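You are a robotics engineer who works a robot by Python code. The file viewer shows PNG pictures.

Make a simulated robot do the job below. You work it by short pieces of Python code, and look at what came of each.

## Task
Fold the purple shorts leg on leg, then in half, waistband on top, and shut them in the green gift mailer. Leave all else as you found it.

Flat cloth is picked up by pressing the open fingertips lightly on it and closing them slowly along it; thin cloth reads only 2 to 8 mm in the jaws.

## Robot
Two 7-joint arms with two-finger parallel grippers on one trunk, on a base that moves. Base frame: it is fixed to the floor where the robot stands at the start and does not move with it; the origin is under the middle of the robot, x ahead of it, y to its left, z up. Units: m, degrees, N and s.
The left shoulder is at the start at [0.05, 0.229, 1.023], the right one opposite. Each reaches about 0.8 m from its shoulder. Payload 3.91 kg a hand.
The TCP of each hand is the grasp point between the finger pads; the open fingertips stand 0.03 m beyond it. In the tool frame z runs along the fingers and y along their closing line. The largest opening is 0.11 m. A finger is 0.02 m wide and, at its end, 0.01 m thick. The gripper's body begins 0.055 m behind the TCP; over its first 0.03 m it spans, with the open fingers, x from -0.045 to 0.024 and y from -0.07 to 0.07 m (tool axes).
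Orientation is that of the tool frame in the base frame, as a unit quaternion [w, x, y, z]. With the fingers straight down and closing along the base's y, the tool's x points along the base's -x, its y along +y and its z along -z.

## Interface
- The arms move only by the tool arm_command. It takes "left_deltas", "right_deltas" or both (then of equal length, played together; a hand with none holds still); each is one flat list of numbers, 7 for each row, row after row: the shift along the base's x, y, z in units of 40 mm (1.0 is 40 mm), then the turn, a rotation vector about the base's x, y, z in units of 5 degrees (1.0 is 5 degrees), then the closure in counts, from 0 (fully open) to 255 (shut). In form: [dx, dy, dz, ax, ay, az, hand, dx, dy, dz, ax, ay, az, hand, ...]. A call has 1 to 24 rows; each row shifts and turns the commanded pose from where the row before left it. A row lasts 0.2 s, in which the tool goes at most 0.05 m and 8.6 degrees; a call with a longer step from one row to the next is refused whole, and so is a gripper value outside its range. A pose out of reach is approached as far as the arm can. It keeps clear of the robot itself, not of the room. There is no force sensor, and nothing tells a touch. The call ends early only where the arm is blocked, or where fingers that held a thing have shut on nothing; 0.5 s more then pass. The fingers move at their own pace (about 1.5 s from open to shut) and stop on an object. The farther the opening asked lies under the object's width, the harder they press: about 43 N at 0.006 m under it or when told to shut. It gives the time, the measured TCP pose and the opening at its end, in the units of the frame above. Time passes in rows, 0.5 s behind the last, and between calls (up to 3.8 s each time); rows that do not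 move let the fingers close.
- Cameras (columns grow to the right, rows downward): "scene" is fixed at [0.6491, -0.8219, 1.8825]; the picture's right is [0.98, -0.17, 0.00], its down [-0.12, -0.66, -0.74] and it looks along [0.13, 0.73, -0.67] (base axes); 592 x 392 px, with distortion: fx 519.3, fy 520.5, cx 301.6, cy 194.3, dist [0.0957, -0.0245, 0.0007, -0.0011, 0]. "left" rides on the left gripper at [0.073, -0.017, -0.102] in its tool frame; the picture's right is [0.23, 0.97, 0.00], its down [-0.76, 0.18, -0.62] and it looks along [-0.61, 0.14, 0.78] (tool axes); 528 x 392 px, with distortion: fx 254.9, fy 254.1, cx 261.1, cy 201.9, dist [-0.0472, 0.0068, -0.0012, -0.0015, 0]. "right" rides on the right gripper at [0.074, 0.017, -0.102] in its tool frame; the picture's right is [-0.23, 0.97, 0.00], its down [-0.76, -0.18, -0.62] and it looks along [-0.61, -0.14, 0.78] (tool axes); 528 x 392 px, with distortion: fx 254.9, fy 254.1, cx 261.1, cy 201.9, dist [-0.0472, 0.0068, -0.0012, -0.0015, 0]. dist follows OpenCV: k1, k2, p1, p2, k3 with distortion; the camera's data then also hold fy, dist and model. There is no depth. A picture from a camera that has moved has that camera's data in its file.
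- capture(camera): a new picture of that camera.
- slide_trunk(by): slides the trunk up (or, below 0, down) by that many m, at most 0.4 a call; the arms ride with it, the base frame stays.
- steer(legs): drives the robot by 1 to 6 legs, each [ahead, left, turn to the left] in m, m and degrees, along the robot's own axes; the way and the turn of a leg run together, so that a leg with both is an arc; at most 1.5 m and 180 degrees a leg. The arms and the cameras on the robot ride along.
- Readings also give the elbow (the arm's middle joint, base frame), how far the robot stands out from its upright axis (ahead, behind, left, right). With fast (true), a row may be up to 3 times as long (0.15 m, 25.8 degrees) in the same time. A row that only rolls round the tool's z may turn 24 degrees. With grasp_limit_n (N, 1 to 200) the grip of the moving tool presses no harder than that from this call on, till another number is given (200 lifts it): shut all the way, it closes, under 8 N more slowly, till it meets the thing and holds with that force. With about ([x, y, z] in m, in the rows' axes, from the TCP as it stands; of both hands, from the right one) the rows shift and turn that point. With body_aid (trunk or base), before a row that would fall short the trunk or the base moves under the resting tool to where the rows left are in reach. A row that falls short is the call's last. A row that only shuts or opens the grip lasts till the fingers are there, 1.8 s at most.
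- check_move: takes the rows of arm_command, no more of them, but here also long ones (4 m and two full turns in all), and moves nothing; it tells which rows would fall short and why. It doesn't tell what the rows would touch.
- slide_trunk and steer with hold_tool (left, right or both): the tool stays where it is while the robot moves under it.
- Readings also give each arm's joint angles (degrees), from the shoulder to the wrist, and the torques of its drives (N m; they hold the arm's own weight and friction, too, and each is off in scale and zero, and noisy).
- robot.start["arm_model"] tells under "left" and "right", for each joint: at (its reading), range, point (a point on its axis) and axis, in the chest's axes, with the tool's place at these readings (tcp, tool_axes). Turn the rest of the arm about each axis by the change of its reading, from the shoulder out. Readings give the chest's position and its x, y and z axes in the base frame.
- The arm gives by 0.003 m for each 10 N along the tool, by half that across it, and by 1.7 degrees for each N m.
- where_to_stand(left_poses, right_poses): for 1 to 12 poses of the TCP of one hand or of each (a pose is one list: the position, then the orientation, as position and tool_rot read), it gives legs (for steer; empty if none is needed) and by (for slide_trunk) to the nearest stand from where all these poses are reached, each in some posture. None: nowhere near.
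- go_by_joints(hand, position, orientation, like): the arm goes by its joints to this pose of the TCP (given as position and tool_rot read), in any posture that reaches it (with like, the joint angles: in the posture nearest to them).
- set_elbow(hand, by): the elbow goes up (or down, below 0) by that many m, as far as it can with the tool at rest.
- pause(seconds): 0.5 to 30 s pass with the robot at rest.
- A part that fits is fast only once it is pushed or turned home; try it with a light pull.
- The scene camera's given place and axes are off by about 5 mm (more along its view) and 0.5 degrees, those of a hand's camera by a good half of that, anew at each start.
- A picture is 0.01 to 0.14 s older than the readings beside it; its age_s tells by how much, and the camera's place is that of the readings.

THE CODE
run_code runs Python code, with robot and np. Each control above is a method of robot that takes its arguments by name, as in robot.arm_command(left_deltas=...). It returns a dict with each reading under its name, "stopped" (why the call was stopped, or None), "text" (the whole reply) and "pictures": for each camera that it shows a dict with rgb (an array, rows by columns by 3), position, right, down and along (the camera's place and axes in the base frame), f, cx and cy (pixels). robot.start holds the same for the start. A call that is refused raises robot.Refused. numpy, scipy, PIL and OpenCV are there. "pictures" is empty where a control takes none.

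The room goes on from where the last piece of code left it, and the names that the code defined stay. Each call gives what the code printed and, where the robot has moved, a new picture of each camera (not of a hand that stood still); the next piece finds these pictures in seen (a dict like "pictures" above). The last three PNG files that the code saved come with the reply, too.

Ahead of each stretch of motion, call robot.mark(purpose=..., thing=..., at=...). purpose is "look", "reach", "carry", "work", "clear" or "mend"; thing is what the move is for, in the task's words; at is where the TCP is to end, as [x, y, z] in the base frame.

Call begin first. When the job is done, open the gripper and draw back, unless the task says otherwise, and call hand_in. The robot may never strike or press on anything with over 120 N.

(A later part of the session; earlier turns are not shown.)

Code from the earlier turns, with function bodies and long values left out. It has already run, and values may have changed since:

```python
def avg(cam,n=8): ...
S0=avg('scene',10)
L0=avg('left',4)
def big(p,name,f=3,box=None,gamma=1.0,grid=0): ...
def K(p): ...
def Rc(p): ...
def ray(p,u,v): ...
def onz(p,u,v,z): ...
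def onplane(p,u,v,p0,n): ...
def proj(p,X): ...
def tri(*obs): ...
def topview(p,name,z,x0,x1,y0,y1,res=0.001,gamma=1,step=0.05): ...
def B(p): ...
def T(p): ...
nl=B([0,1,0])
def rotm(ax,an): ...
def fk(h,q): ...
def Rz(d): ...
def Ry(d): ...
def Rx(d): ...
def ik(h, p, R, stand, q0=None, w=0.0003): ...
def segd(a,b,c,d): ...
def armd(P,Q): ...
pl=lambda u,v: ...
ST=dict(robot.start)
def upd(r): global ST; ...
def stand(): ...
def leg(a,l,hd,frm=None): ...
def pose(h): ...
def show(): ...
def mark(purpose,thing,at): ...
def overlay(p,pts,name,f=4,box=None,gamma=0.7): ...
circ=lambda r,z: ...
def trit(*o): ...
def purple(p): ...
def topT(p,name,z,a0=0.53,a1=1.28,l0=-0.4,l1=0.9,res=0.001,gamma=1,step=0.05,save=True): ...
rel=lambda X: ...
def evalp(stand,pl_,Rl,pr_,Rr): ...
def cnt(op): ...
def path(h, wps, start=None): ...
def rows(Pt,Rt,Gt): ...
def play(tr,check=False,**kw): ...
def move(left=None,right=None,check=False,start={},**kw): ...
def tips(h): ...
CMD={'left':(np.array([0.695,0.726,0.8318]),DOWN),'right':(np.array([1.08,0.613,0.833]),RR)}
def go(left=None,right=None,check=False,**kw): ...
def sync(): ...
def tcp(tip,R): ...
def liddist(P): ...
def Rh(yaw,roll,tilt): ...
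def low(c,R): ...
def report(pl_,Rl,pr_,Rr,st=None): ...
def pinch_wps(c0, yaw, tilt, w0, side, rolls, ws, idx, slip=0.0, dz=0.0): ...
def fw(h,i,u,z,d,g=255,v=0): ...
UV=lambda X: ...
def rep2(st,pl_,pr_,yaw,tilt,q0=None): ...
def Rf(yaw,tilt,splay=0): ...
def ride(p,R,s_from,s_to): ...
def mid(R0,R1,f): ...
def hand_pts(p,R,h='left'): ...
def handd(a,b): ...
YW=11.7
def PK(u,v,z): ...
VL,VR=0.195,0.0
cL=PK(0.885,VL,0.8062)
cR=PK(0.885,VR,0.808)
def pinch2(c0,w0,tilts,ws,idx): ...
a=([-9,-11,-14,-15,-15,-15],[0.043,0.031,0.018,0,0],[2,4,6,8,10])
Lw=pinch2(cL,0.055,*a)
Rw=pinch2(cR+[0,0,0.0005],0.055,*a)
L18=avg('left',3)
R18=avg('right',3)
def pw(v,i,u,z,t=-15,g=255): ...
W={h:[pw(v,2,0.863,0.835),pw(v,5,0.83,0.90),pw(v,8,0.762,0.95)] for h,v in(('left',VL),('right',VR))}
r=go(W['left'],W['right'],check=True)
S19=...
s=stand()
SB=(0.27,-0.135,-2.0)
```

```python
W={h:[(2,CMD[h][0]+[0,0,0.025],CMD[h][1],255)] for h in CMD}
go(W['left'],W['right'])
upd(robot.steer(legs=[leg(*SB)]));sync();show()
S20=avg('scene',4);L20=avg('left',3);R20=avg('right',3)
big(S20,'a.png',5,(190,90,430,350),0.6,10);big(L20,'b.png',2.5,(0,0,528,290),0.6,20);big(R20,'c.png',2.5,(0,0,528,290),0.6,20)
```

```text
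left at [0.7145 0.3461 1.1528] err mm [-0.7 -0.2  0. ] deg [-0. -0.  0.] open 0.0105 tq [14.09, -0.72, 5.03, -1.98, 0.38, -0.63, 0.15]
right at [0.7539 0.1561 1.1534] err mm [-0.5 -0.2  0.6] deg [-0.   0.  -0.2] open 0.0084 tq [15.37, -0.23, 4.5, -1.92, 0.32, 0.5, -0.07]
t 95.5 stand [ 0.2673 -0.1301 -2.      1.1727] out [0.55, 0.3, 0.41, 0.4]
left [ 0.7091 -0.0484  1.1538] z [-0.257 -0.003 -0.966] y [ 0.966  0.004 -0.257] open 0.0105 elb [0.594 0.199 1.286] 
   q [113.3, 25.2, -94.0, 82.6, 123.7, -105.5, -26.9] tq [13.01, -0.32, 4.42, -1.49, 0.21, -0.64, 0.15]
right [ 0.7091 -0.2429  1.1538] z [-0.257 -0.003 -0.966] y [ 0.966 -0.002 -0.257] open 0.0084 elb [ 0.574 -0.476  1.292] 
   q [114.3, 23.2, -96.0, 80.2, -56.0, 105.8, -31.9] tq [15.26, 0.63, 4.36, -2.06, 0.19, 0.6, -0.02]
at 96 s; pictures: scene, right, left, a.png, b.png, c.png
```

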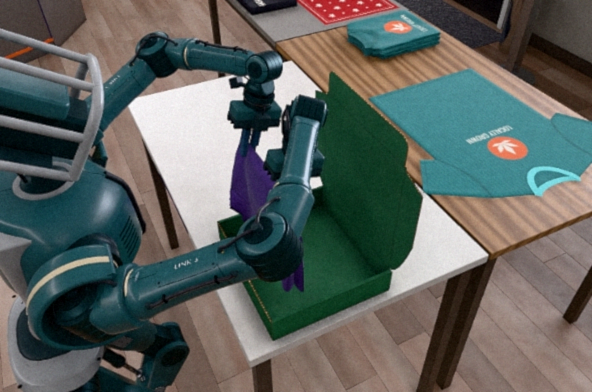

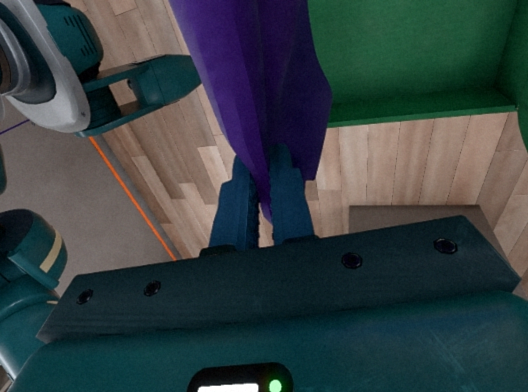

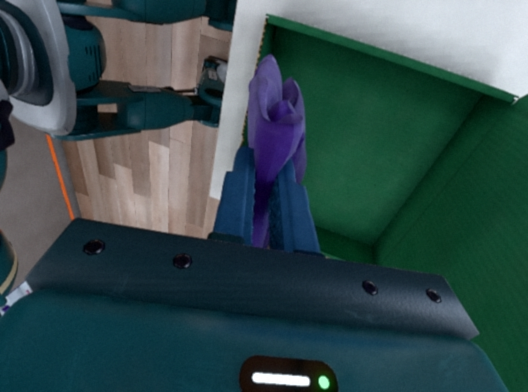

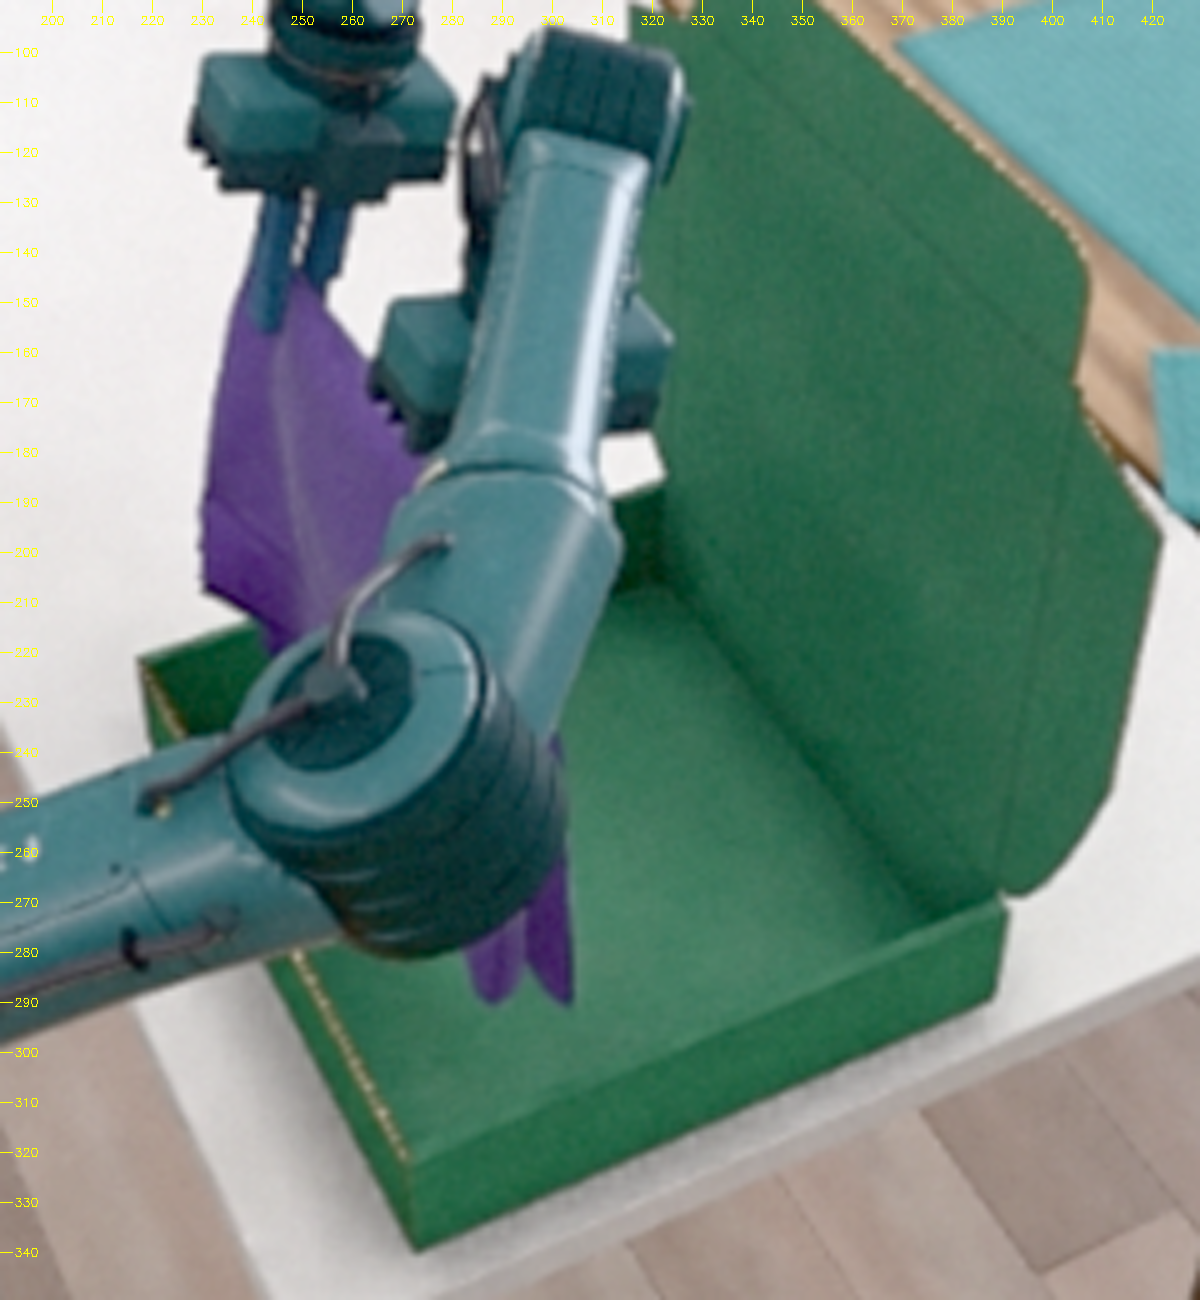

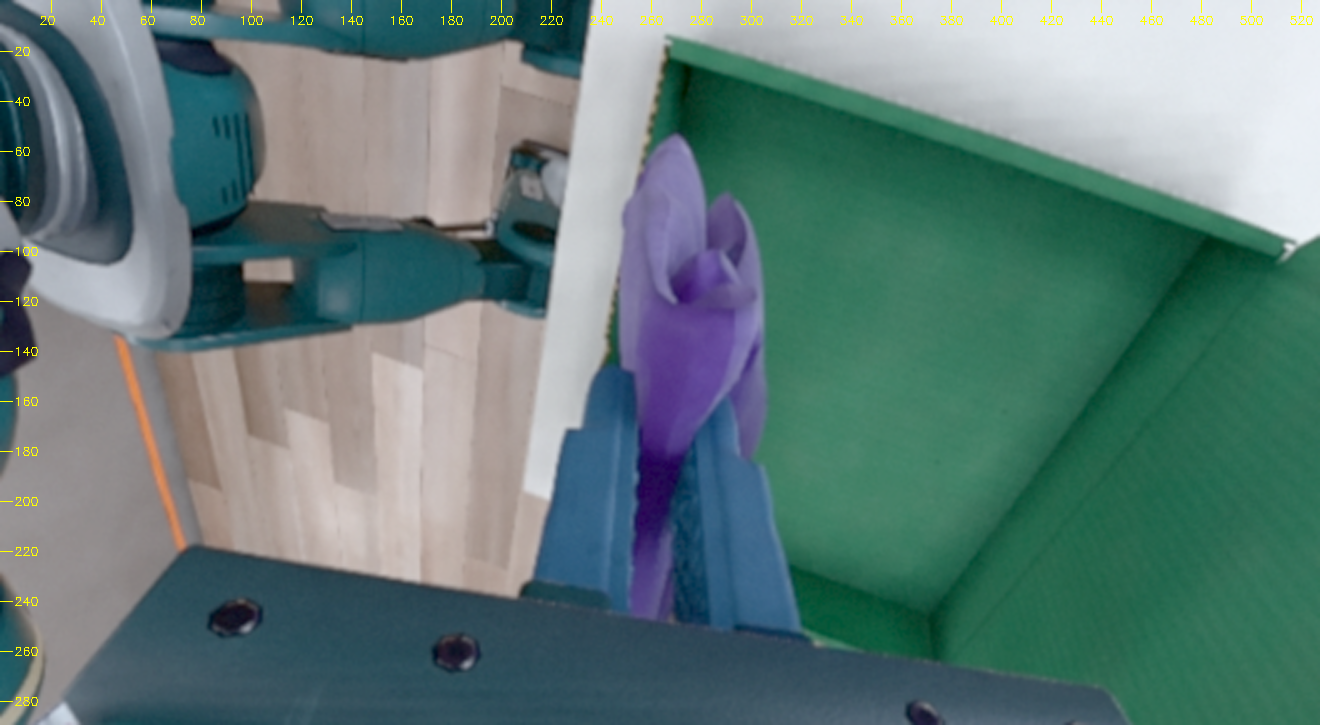

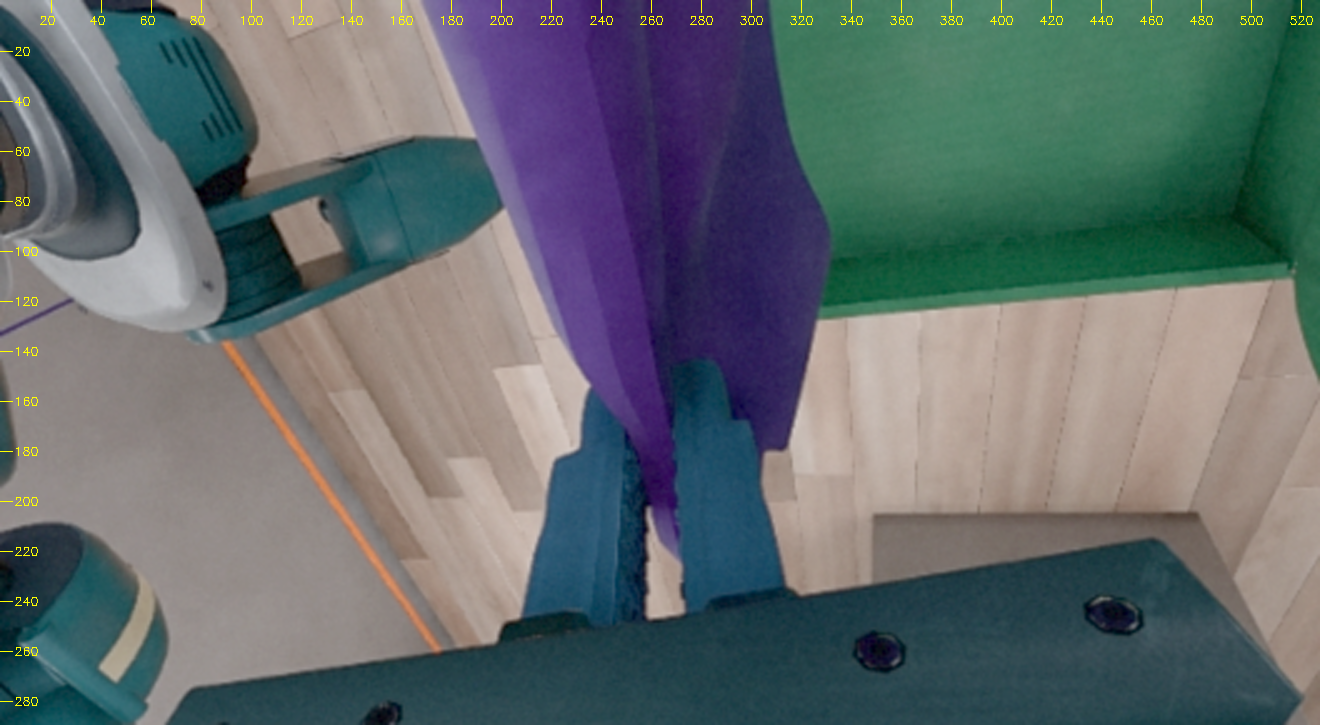

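```python
ZW=0.871
print('left wall',[T(onz(L20,*uv,ZW)) for uv in[(266,14),(267,24),(400,56),(400,65),(517,95),(511,103)]])
print('front',[T(onz(L20,*uv,ZW)) for uv in[(258,58),(242,142)]])
print('right wall',[T(onz(R20,*uv,ZW)) for uv in[(330,127),(330,121),(515,111),(513,105)]])
print('floor',[T(onz(R20,*uv,0.805)) for uv in[(333,103),(495,86)]],[T(onz(L20,*uv,0.805)) for uv in[(372,245),(320,226)]])
print('FL',trit((S0,217.3,221.3),(L20,266,14),(L0,232.3,211.5)),'BL',trit((S0,322.7,184.8),(L20,517,95)),'BR',trit((S0,391,270.5),(R20,516,111)))
for l in(-0.29,-0.30,-0.31): print(T(onplane(S20,288,290.5,B([0,l,0]),nl)),T(onplane(S20,303.5,290.5,B([0,l,0]),nl)))
print('waist corner',T(onplane(S20,230,208,B([0,-0.02,0]),nl)))
```

```text
left wall [array([0.6247, 0.016 , 0.871 ]), array([0.6286, 0.0058, 0.871 ]), array([0.801 , 0.0158, 0.871 ]), array([0.806 , 0.0067, 0.871 ]), array([0.9521, 0.0169, 0.871 ]), array([0.9524, 0.0069, 0.871 ])]
front [array([ 0.626 , -0.0359,  0.871 ]), array([ 0.628 , -0.1656,  0.871 ])]
right wall [array([ 0.7217, -0.3393,  0.871 ]), array([ 0.7224, -0.3298,  0.871 ]), array([ 0.9527, -0.3416,  0.871 ]), array([ 0.9481, -0.3333,  0.871 ])]
floor [array([ 0.7242, -0.327 ,  0.805 ]), array([ 0.9518, -0.331 ,  0.805 ])] [array([ 0.9483, -0.3326,  0.805 ]), array([ 0.8252, -0.3312,  0.805 ])]
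FL (array([0.627 , 0.017 , 0.8762]), [0.001, 0.0014, 0.0013]) BL (array([0.9516, 0.017 , 0.8767]), [0.0026, 0.0026]) BR (array([ 0.951 , -0.339 ,  0.8772]), [0.0005, 0.0005])
[ 0.6934 -0.29    0.8929] [ 0.7342 -0.29    0.8685]
[ 0.6888 -0.3     0.9073] [ 0.7291 -0.3     0.8833]
[ 0.6843 -0.31    0.9217] [ 0.724  -0.31    0.8981]
waist corner [ 0.6571 -0.02    0.9447]
at 96 s; pictures: none, as the robot has not moved
```

```python
LL={'left':-0.0485,'right':-0.243}
def bw(h,i,a,z,t=-15,g=255): R=Rf(0,t);return (i,tcp((a,LL[h],z),R),R,g)
W={h:[bw(h,3,0.70,1.065),bw(h,5,0.678,1.032),bw(h,8,0.715,1.008),bw(h,11,0.765,0.98)] for h in CMD}
r=go(W['left'],W['right'],check=True)
if 'every row is in reach' in r['text']:
    mark('carry','folded purple shorts',(0.885,-0.0485,0.85))
    go(W['left'],W['right'])
    S21=avg('scene',4);L21=avg('left',3);R21=avg('right',3)
    big(S21,'a.png',5,(190,130,430,350),0.55,10);big(L21,'b.png',2.5,(0,0,528,290),0.55,20);big(R21,'c.png',2.5,(0,0,528,290),0.55,20)
```

```text
left_deltas max step 0.02141275482515218 0.10353587166874735
right_deltas max step 0.02140936181110255 0.07184863559365622
every row is in reach
left at [ 0.7722 -0.0484  1.0088] err mm [-0.6  0.1 -0.2] deg [-0.1 -0.1  0.3] open 0.0105 tq [15.33, 0.56, 4.53, -0.57, 0.07, -0.42, 0.19]
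right at [ 0.7725 -0.2427  1.0084] err mm [-0.3  0.3 -0.6] deg [-0.2 -0.  -0.1] open 0.0084 tq [16.56, 0.8, 4.15, -1.17, -0.01, 0.48, 0.06]
at 99 s; pictures: scene, right, left, a.png, b.png, c.png
```

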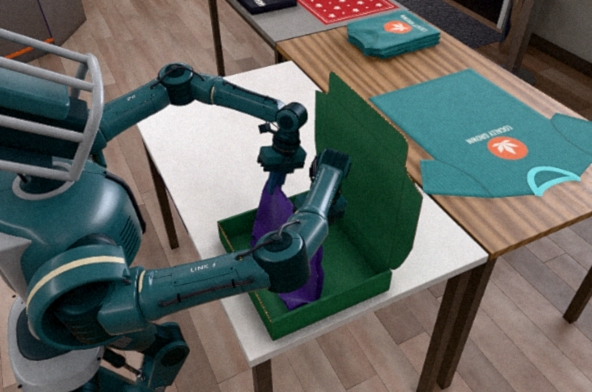

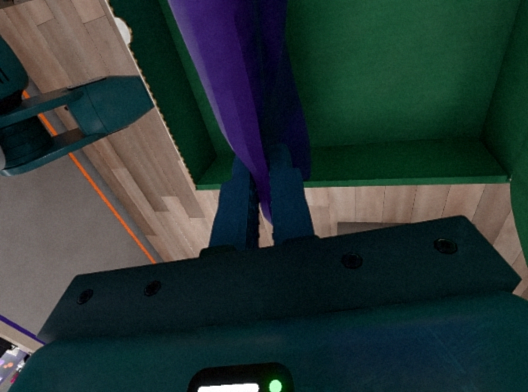

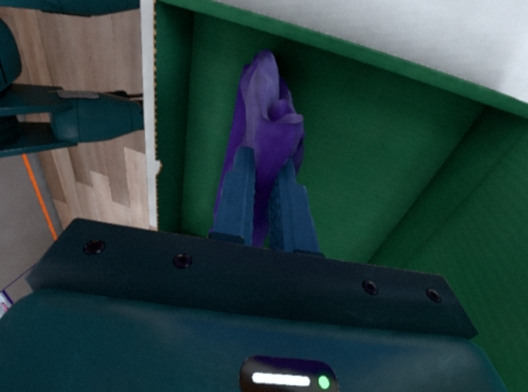

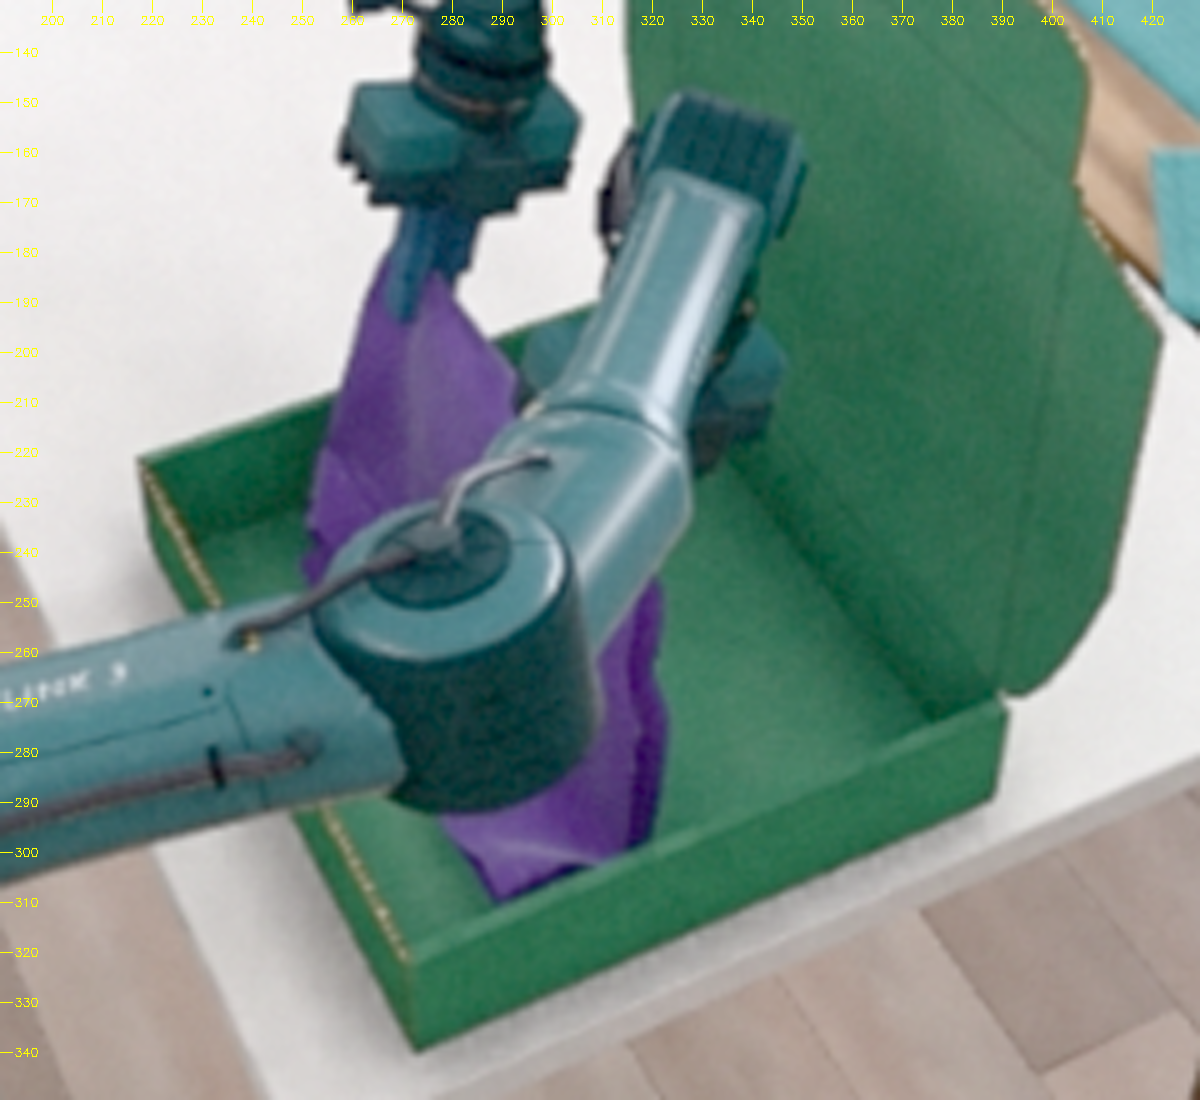

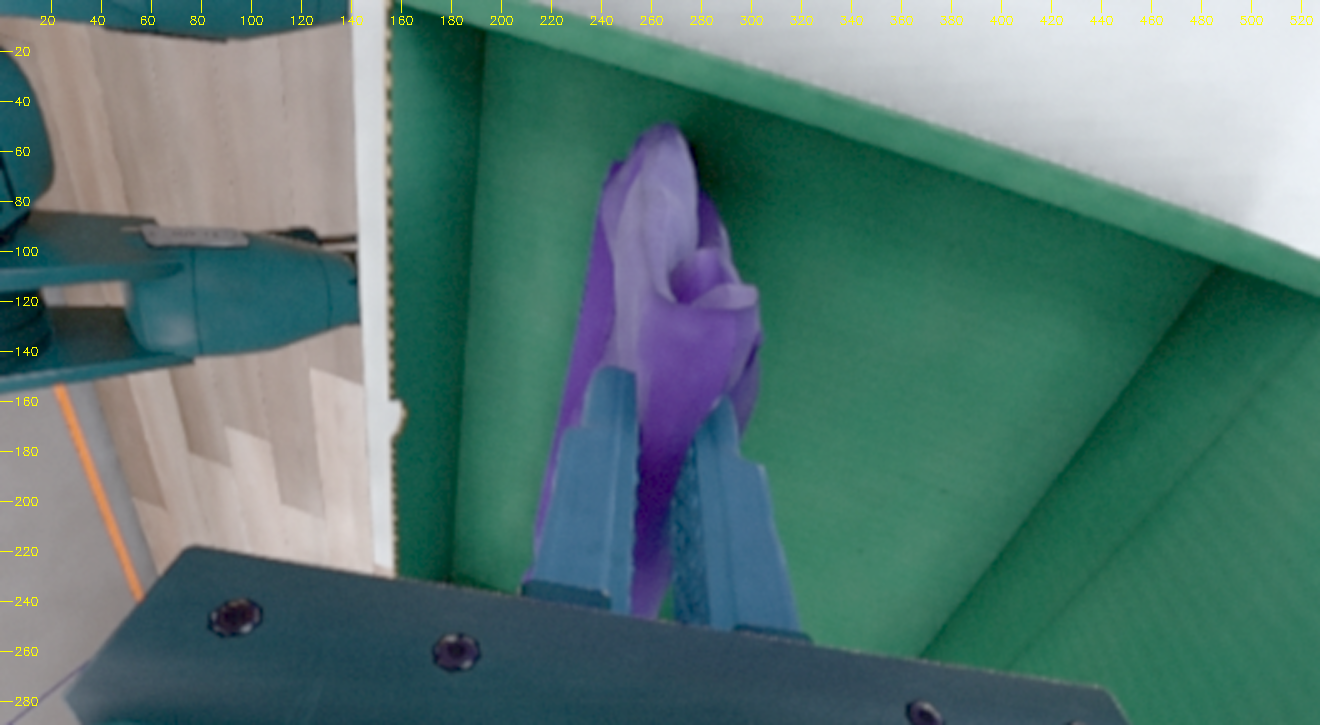

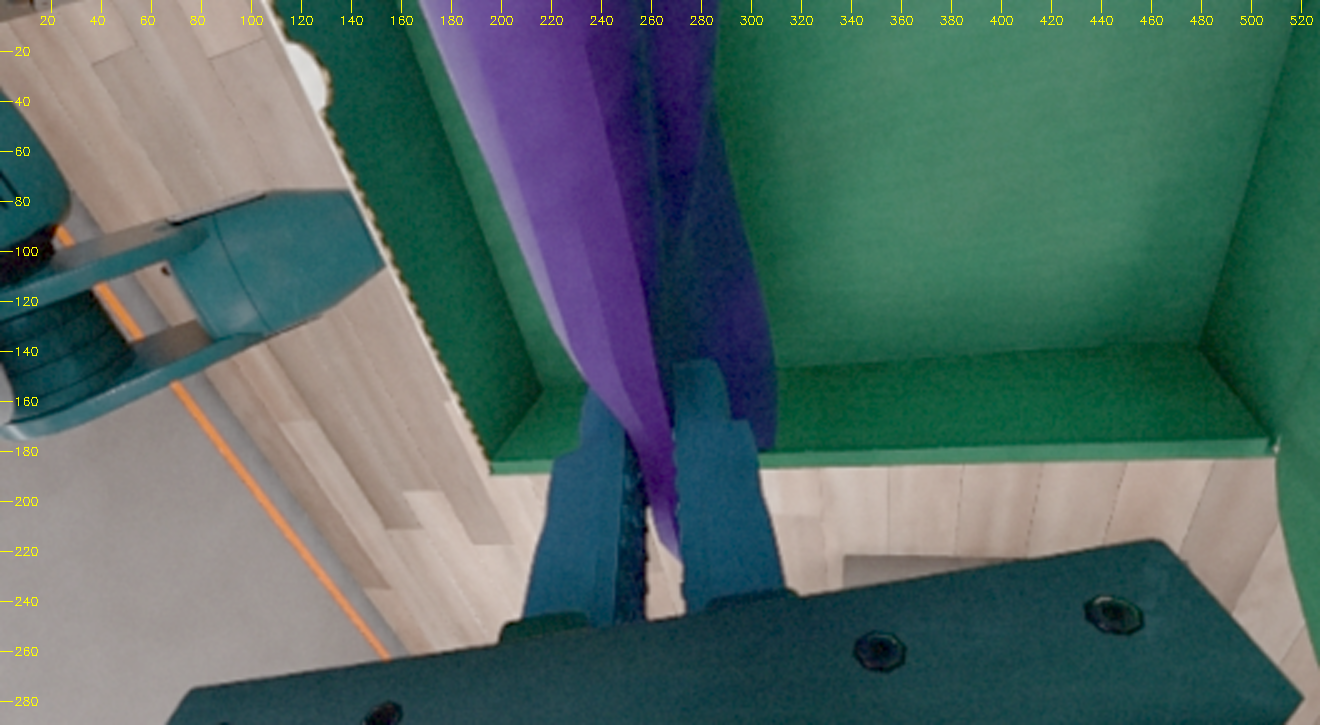

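```python
print(T(onz(S21,289,310,0.81)),T(onz(S21,250,243,0.82)))
W={h:[bw(h,3,0.805,0.94,-9),bw(h,6,0.85,0.885,1),bw(h,10,0.885,0.826,12)] for h in CMD}
r=go(W['left'],W['right'],check=True)
if 'every row is in reach' in r['text']:
    go(W['left'],W['right'])
    S22=avg('scene',4);L22=avg('left',3);R22=avg('right',3)
    big(S22,'a.png',5,(190,130,430,350),0.55,10);big(L22,'b.png',2.5,(0,0,528,290),0.55,20);big(R22,'c.png',2.5,(0,0,528,290),0.55,20)
```

```text
[ 0.6962 -0.2865  0.81  ] [ 0.6927 -0.0478  0.82  ]
left_deltas max step 0.023920645261198997 3.3333333333333344
right_deltas max step 0.023920645261198997 3.3333333333333344
every row is in reach
left at [ 0.8784 -0.049   0.8566] err mm [-0.4 -0.5  1.3] deg [ 0.1  0.  -0.3] open 0.0093 tq [14.36, 1.28, 2.58, -1.14, -0.23, -0.43, 0.14]
right at [ 0.8794 -0.2427  0.8575] err mm [0.7 0.3 2.2] deg [ 0.2 -0.  -0.1] open 0.0081 tq [15.23, 1.0, 2.53, -0.79, -0.16, 0.3, 0.02]
at 102 s; pictures: scene, right, left, a.png, b.png, c.png
```

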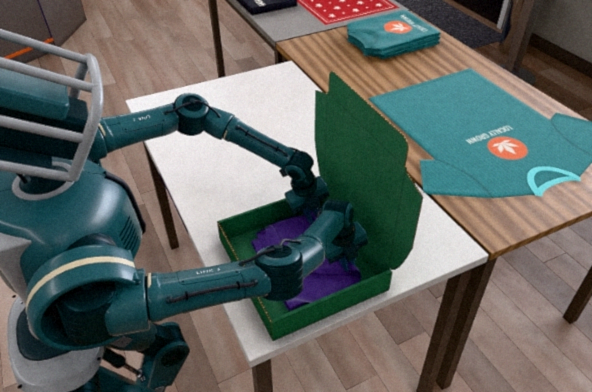

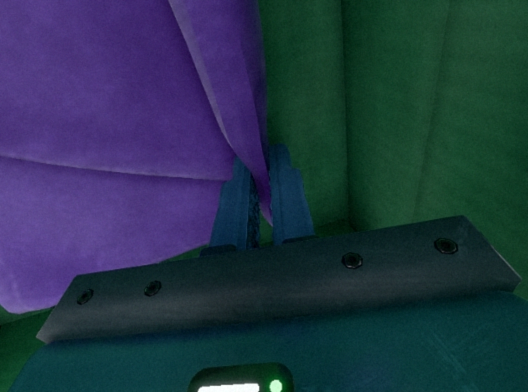

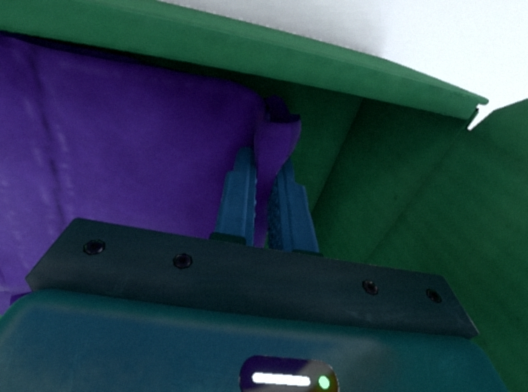

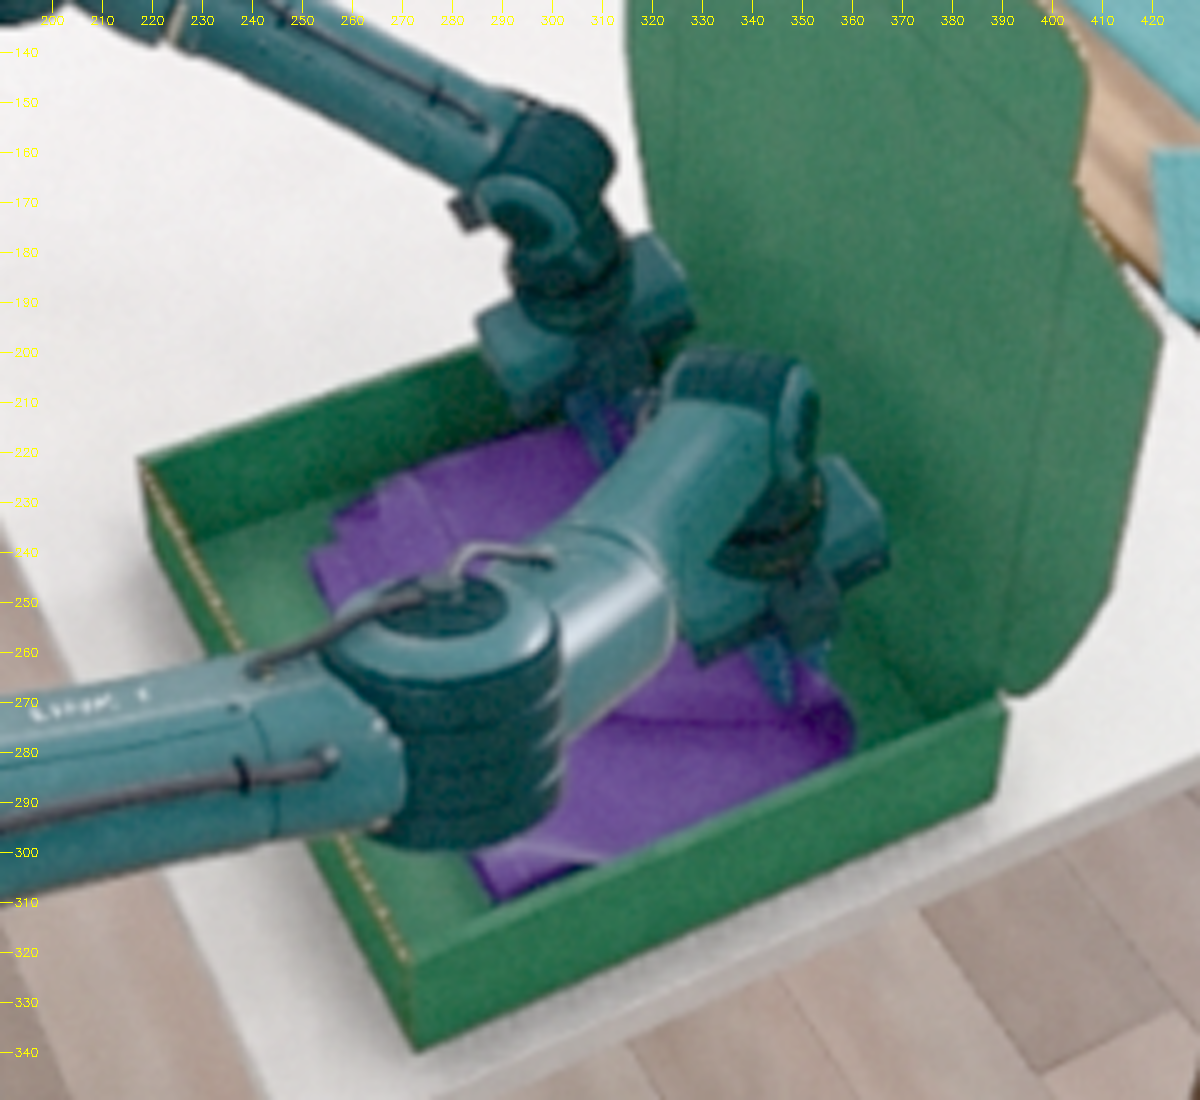

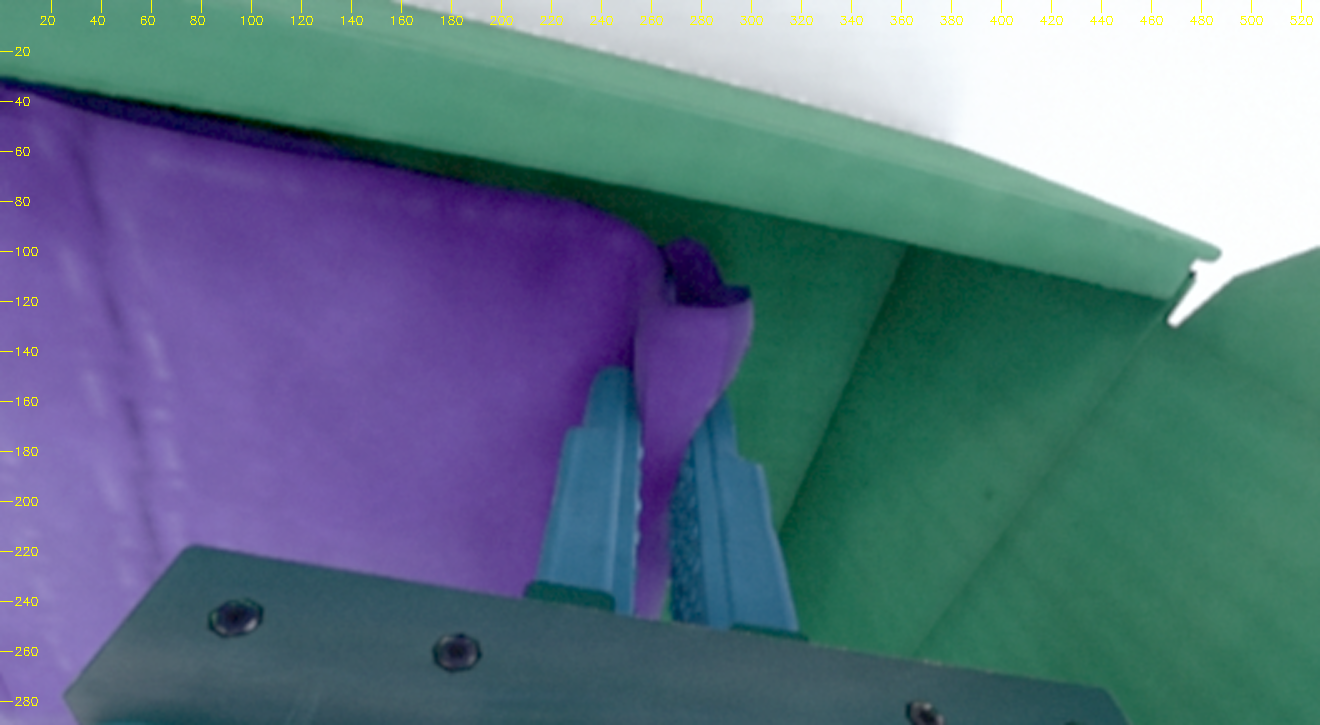

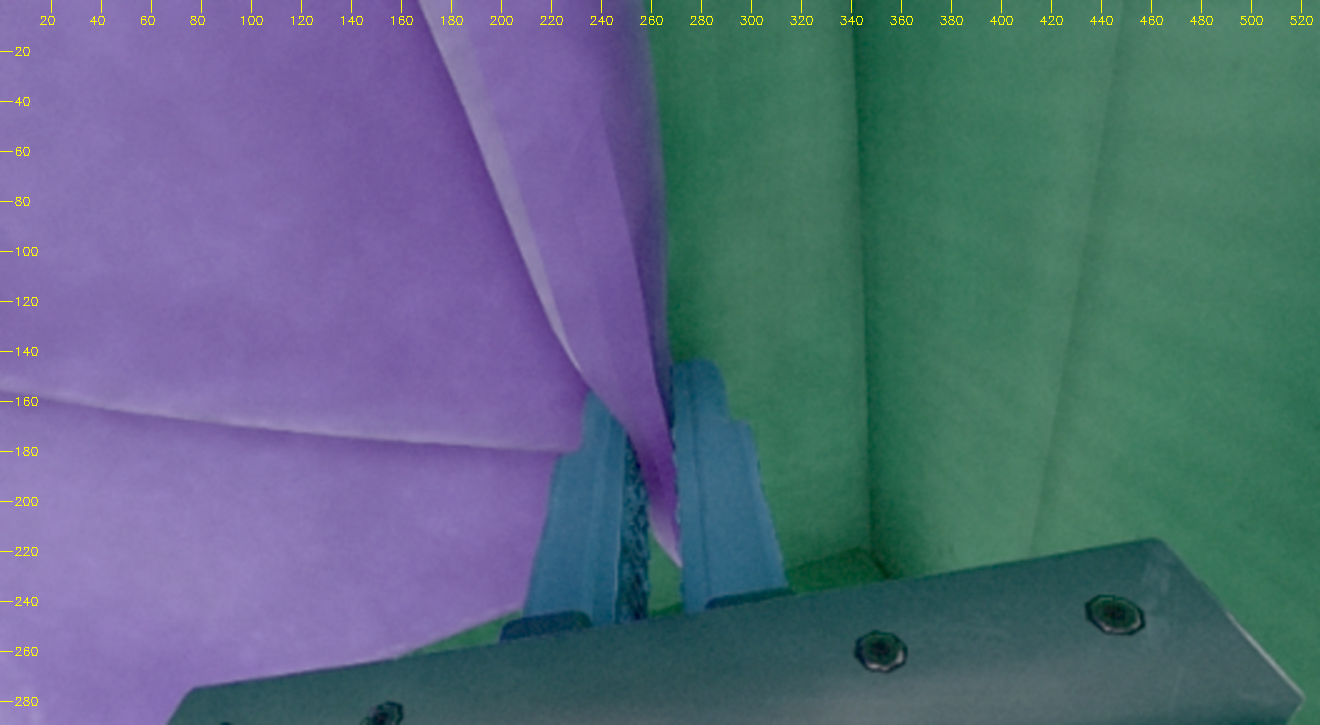

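```python
g=cnt(0.05)
W={h:[bw(h,1,0.886,0.832,13,255),bw(h,4,0.897,0.838,18,g),bw(h,8,0.885,0.895,18,g),bw(h,12,0.83,0.97,14,g)] for h in CMD}
r=go(W['left'],W['right'],check=True)
if 'every row is in reach' in r['text']:
    mark('clear','folded purple shorts',W['left'][-1][1])
    go(W['left'],W['right'])
    S23=avg('scene',4);L23=avg('left',3);R23=avg('right',3)
    big(S23,'a.png',5,(190,130,430,350),0.55,10);topT(L23,'b.png',0.815,0.6,1.0,-0.37,0.05,0.0005,0.5);topT(R23,'c.png',0.815,0.6,1.0,-0.37,0.05,0.0005,0.5)
```

```text
left_deltas max step 0.027230174859233767 1.6666666666666676
right_deltas max step 0.027230174859233767 1.6666666666666676
every row is in reach
left at [ 0.8225 -0.0481  0.9992] err mm [-0.2  0.4  0.1] deg [ 0.1 -0.1 -0.3] open 0.0504 tq [14.4, -0.39, 4.95, -0.88, -0.06, -0.04, 0.18]
right at [ 0.8222 -0.2425  0.999 ] err mm [-0.5  0.5 -0.1] deg [ 0.3  0.  -0.2] open 0.0498 tq [15.35, -0.86, 4.72, -1.74, -0.1, -0.13, 0.04]
at 110 s; pictures: scene, right, left, a.png, b.png, c.png
```

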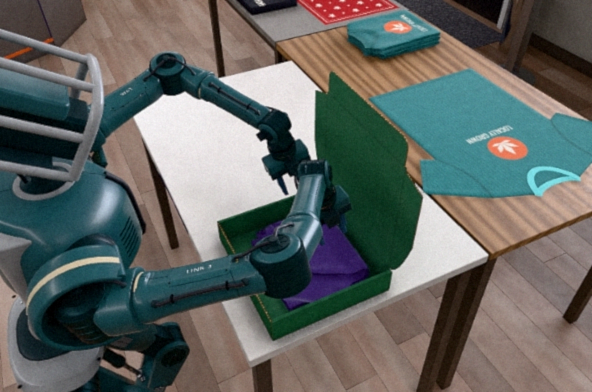

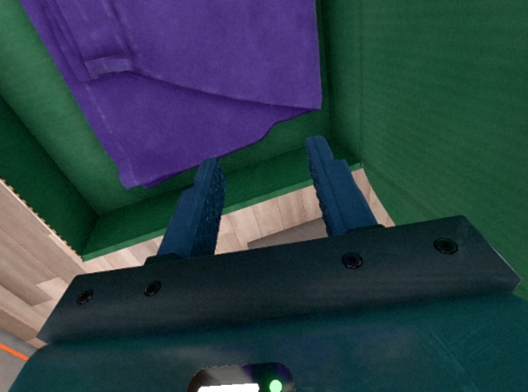

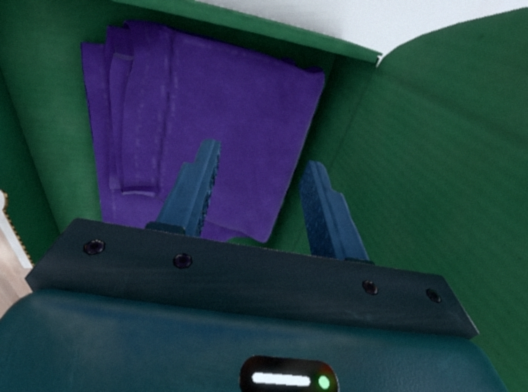

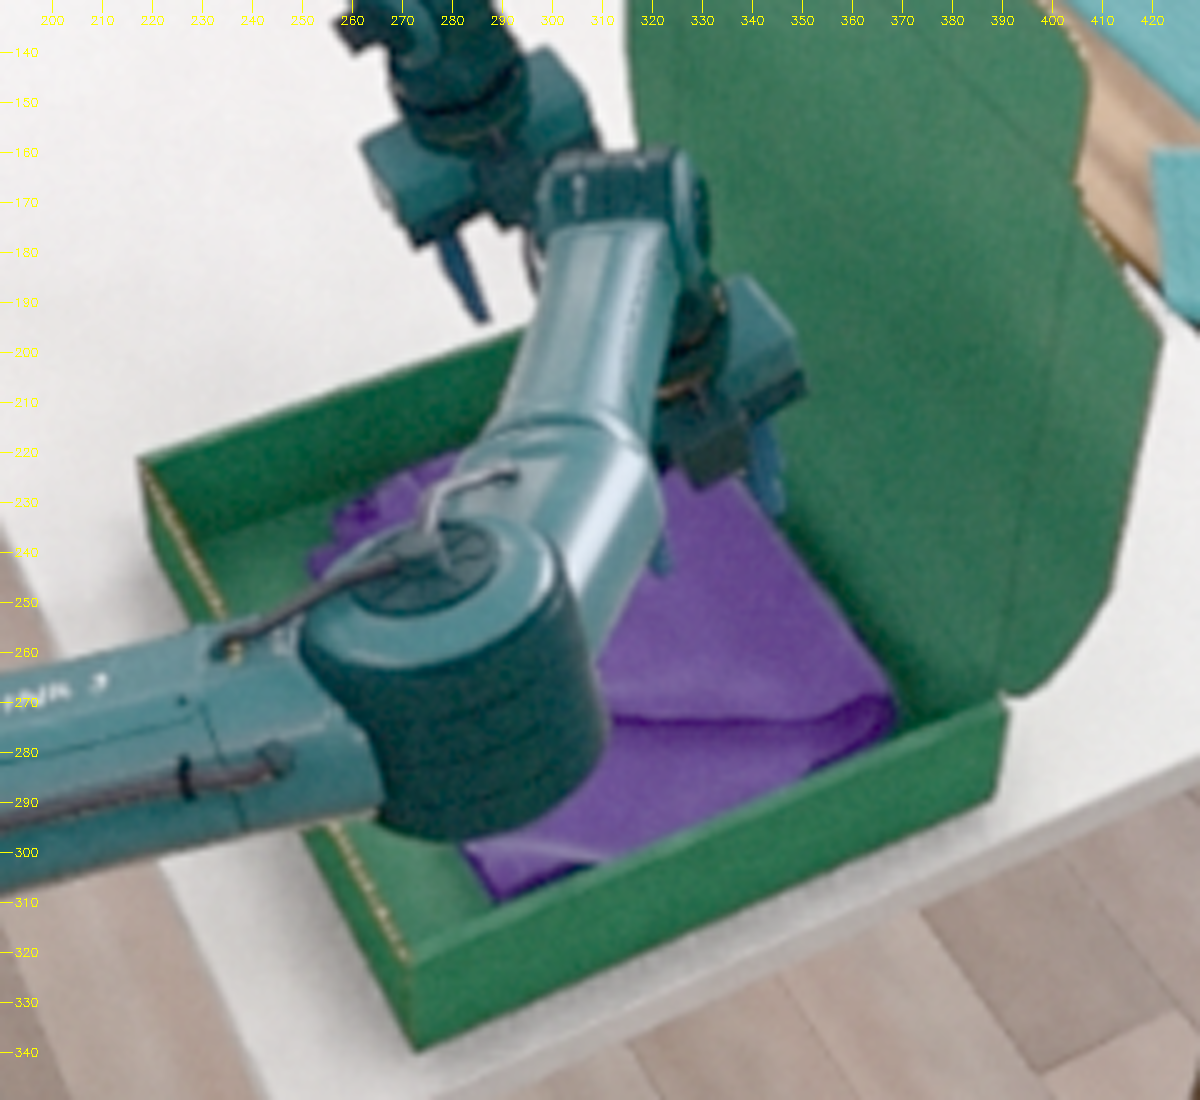

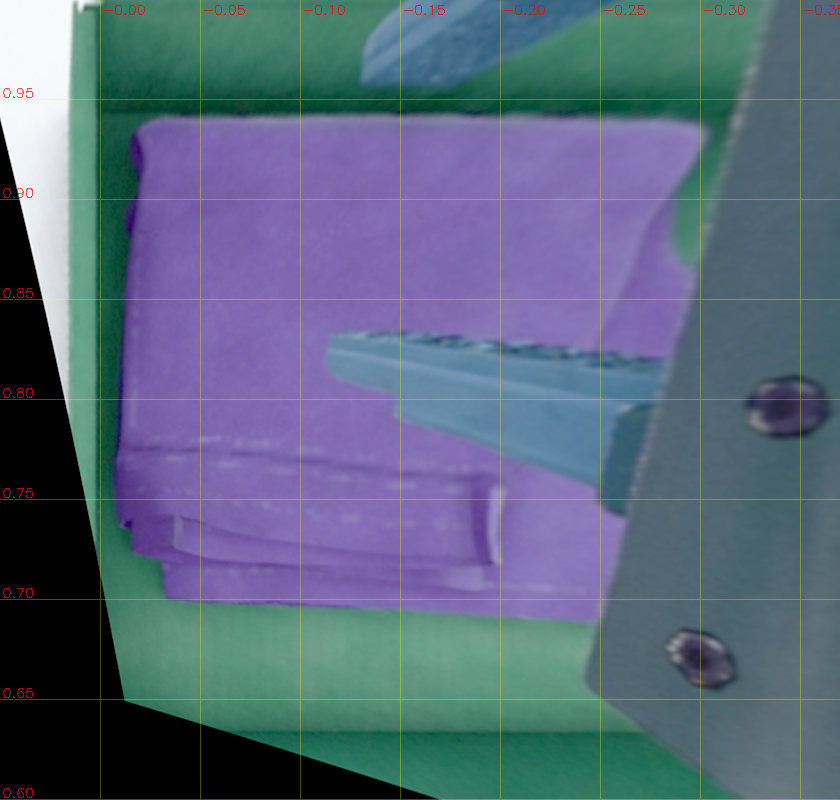

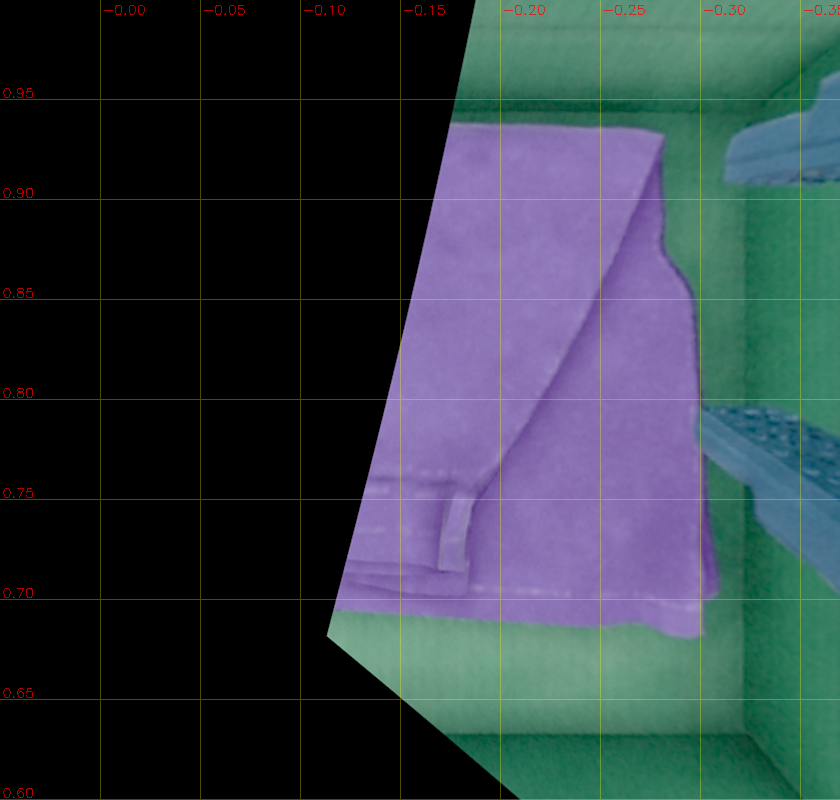

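```python
HA,HZ=0.953,0.876;LC={'left':0.004,'right':-0.328};SG={'left':1,'right':-1}
def lidax(th):
    t=np.radians(th);return np.array([-np.cos(t),0,np.sin(t)]),np.array([-np.sin(t),0,-np.cos(t)])
def flap_pose(h,th,ph,s=0.275,d=0.045,beta=35,back=0,thR=None):
    def ax(th):
        sh,nh=lidax(th);p=np.radians(ph);return sh,np.array([0,SG[h],0])*np.cos(p)+nh*np.sin(p)
    sh,dh=ax(th);P=np.array([HA,LC[h],HZ])+s*sh+d*dh
    sh,dh=ax(th if thR is None else thR);b=np.radians(beta)
    f=-sh*np.cos(b)-dh*np.sin(b);x=SG[h]*(dh*np.cos(b)-sh*np.sin(b))
    R=np.stack([x,np.cross(f,x),f],1);return P-back*f,R
def chain(seq,st=None):
    st=st or stand();q={h:ST[h+'_joint angles'] for h in CMD}
    for name,a,b in seq:
        ql,el,PL=ik('left',*a,st,q['left']);qr,er,PR=ik('right',*b,st,q['right']);q={'left':ql,'right':qr}
        print(name,ql.round(),round(el,3),qr.round(),round(er,3),'arm',round(armd(PL,PR),3),'hand',round(handd(a,b),3),'zmin',round(min(hand_pts(*a)[:,2].min(),hand_pts(*b,'right')[:,2].min()),3),'wr',PL[5].round(2))
seq=[]
for nm,kw in[('pre',dict(th=90,ph=0,back=0.07,thR=65)),('in',dict(th=90,ph=0,thR=65)),('70',dict(th=68,ph=0)),('f45',dict(th=68,ph=45)),('f100',dict(th=65,ph=100)),('50',dict(th=50,ph=98,beta=30)),('35',dict(th=35,ph=95,beta=25)),('25',dict(th=25,ph=92,beta=20))]:
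    seq.append((nm,flap_pose('left',**kw),flap_pose('right',**kw)))
chain(seq)
```

```text
pre [104.  35. -81.  48. 115. -79. -81.] 0.0 [105.  27. -82.  28. -61.  86. -95.] 0.0 arm 0.458 hand 0.47 zmin 1.191 wr [0.86 0.2  1.34]
in [ 99.  30. -82.  46. 114. -72. -81.] 0.0 [100.  23. -82.  27. -62.  79. -95.] 0.0 arm 0.422 hand 0.391 zmin 1.139 wr [0.89 0.16 1.29]
70 [ 98.  50. -84.  84. 112. -67. -63.] 0.0 [ 98.  49. -84.  75. -63.  71. -73.] 0.0 arm 0.422 hand 0.391 zmin 1.123 wr [0.79 0.16 1.28]
f45 [ 90.  59. -78. 113.  70. -54.  12.] 0.0 [  92.   61.  -81.  107. -100.   49.   -2.] 0.0 arm 0.396 hand 0.302 zmin 1.089 wr [0.69 0.11 1.23]
f100 [ 82.  39. -75. 122.  29. -96.  85.] 0.0 [  82.   46.  -75.  122. -148.   87.   80.] 0.0 arm 0.279 hand 0.153 zmin 1.068 wr [ 0.63 -0.02  1.2 ]
50 [ 74.  43. -85. 135.   7. -99.  94.] 0.0 [ 127.   34. -142.  136. -161.   76.  133.] 0.001 arm 0.291 hand 0.162 zmin 0.999 wr [ 0.56 -0.02  1.12]
35 [  64.   44. -101.  137.  -23. -100.  101.] 0.0 [ 114.   21. -144.  137. -161.   99.  146.] 0.024 arm 0.269 hand 0.174 zmin 0.92 wr [ 0.52 -0.01  1.03]
25 [  59.   43. -109.  132.  -38.  -99.  105.] 0.0 [ 103.   16. -144.  133. -161.  111.  149.] 0.038 arm 0.26 hand 0.186 zmin 0.866 wr [0.5  0.   0.97]
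at 110 s; pictures: none, as the robot has not moved
```

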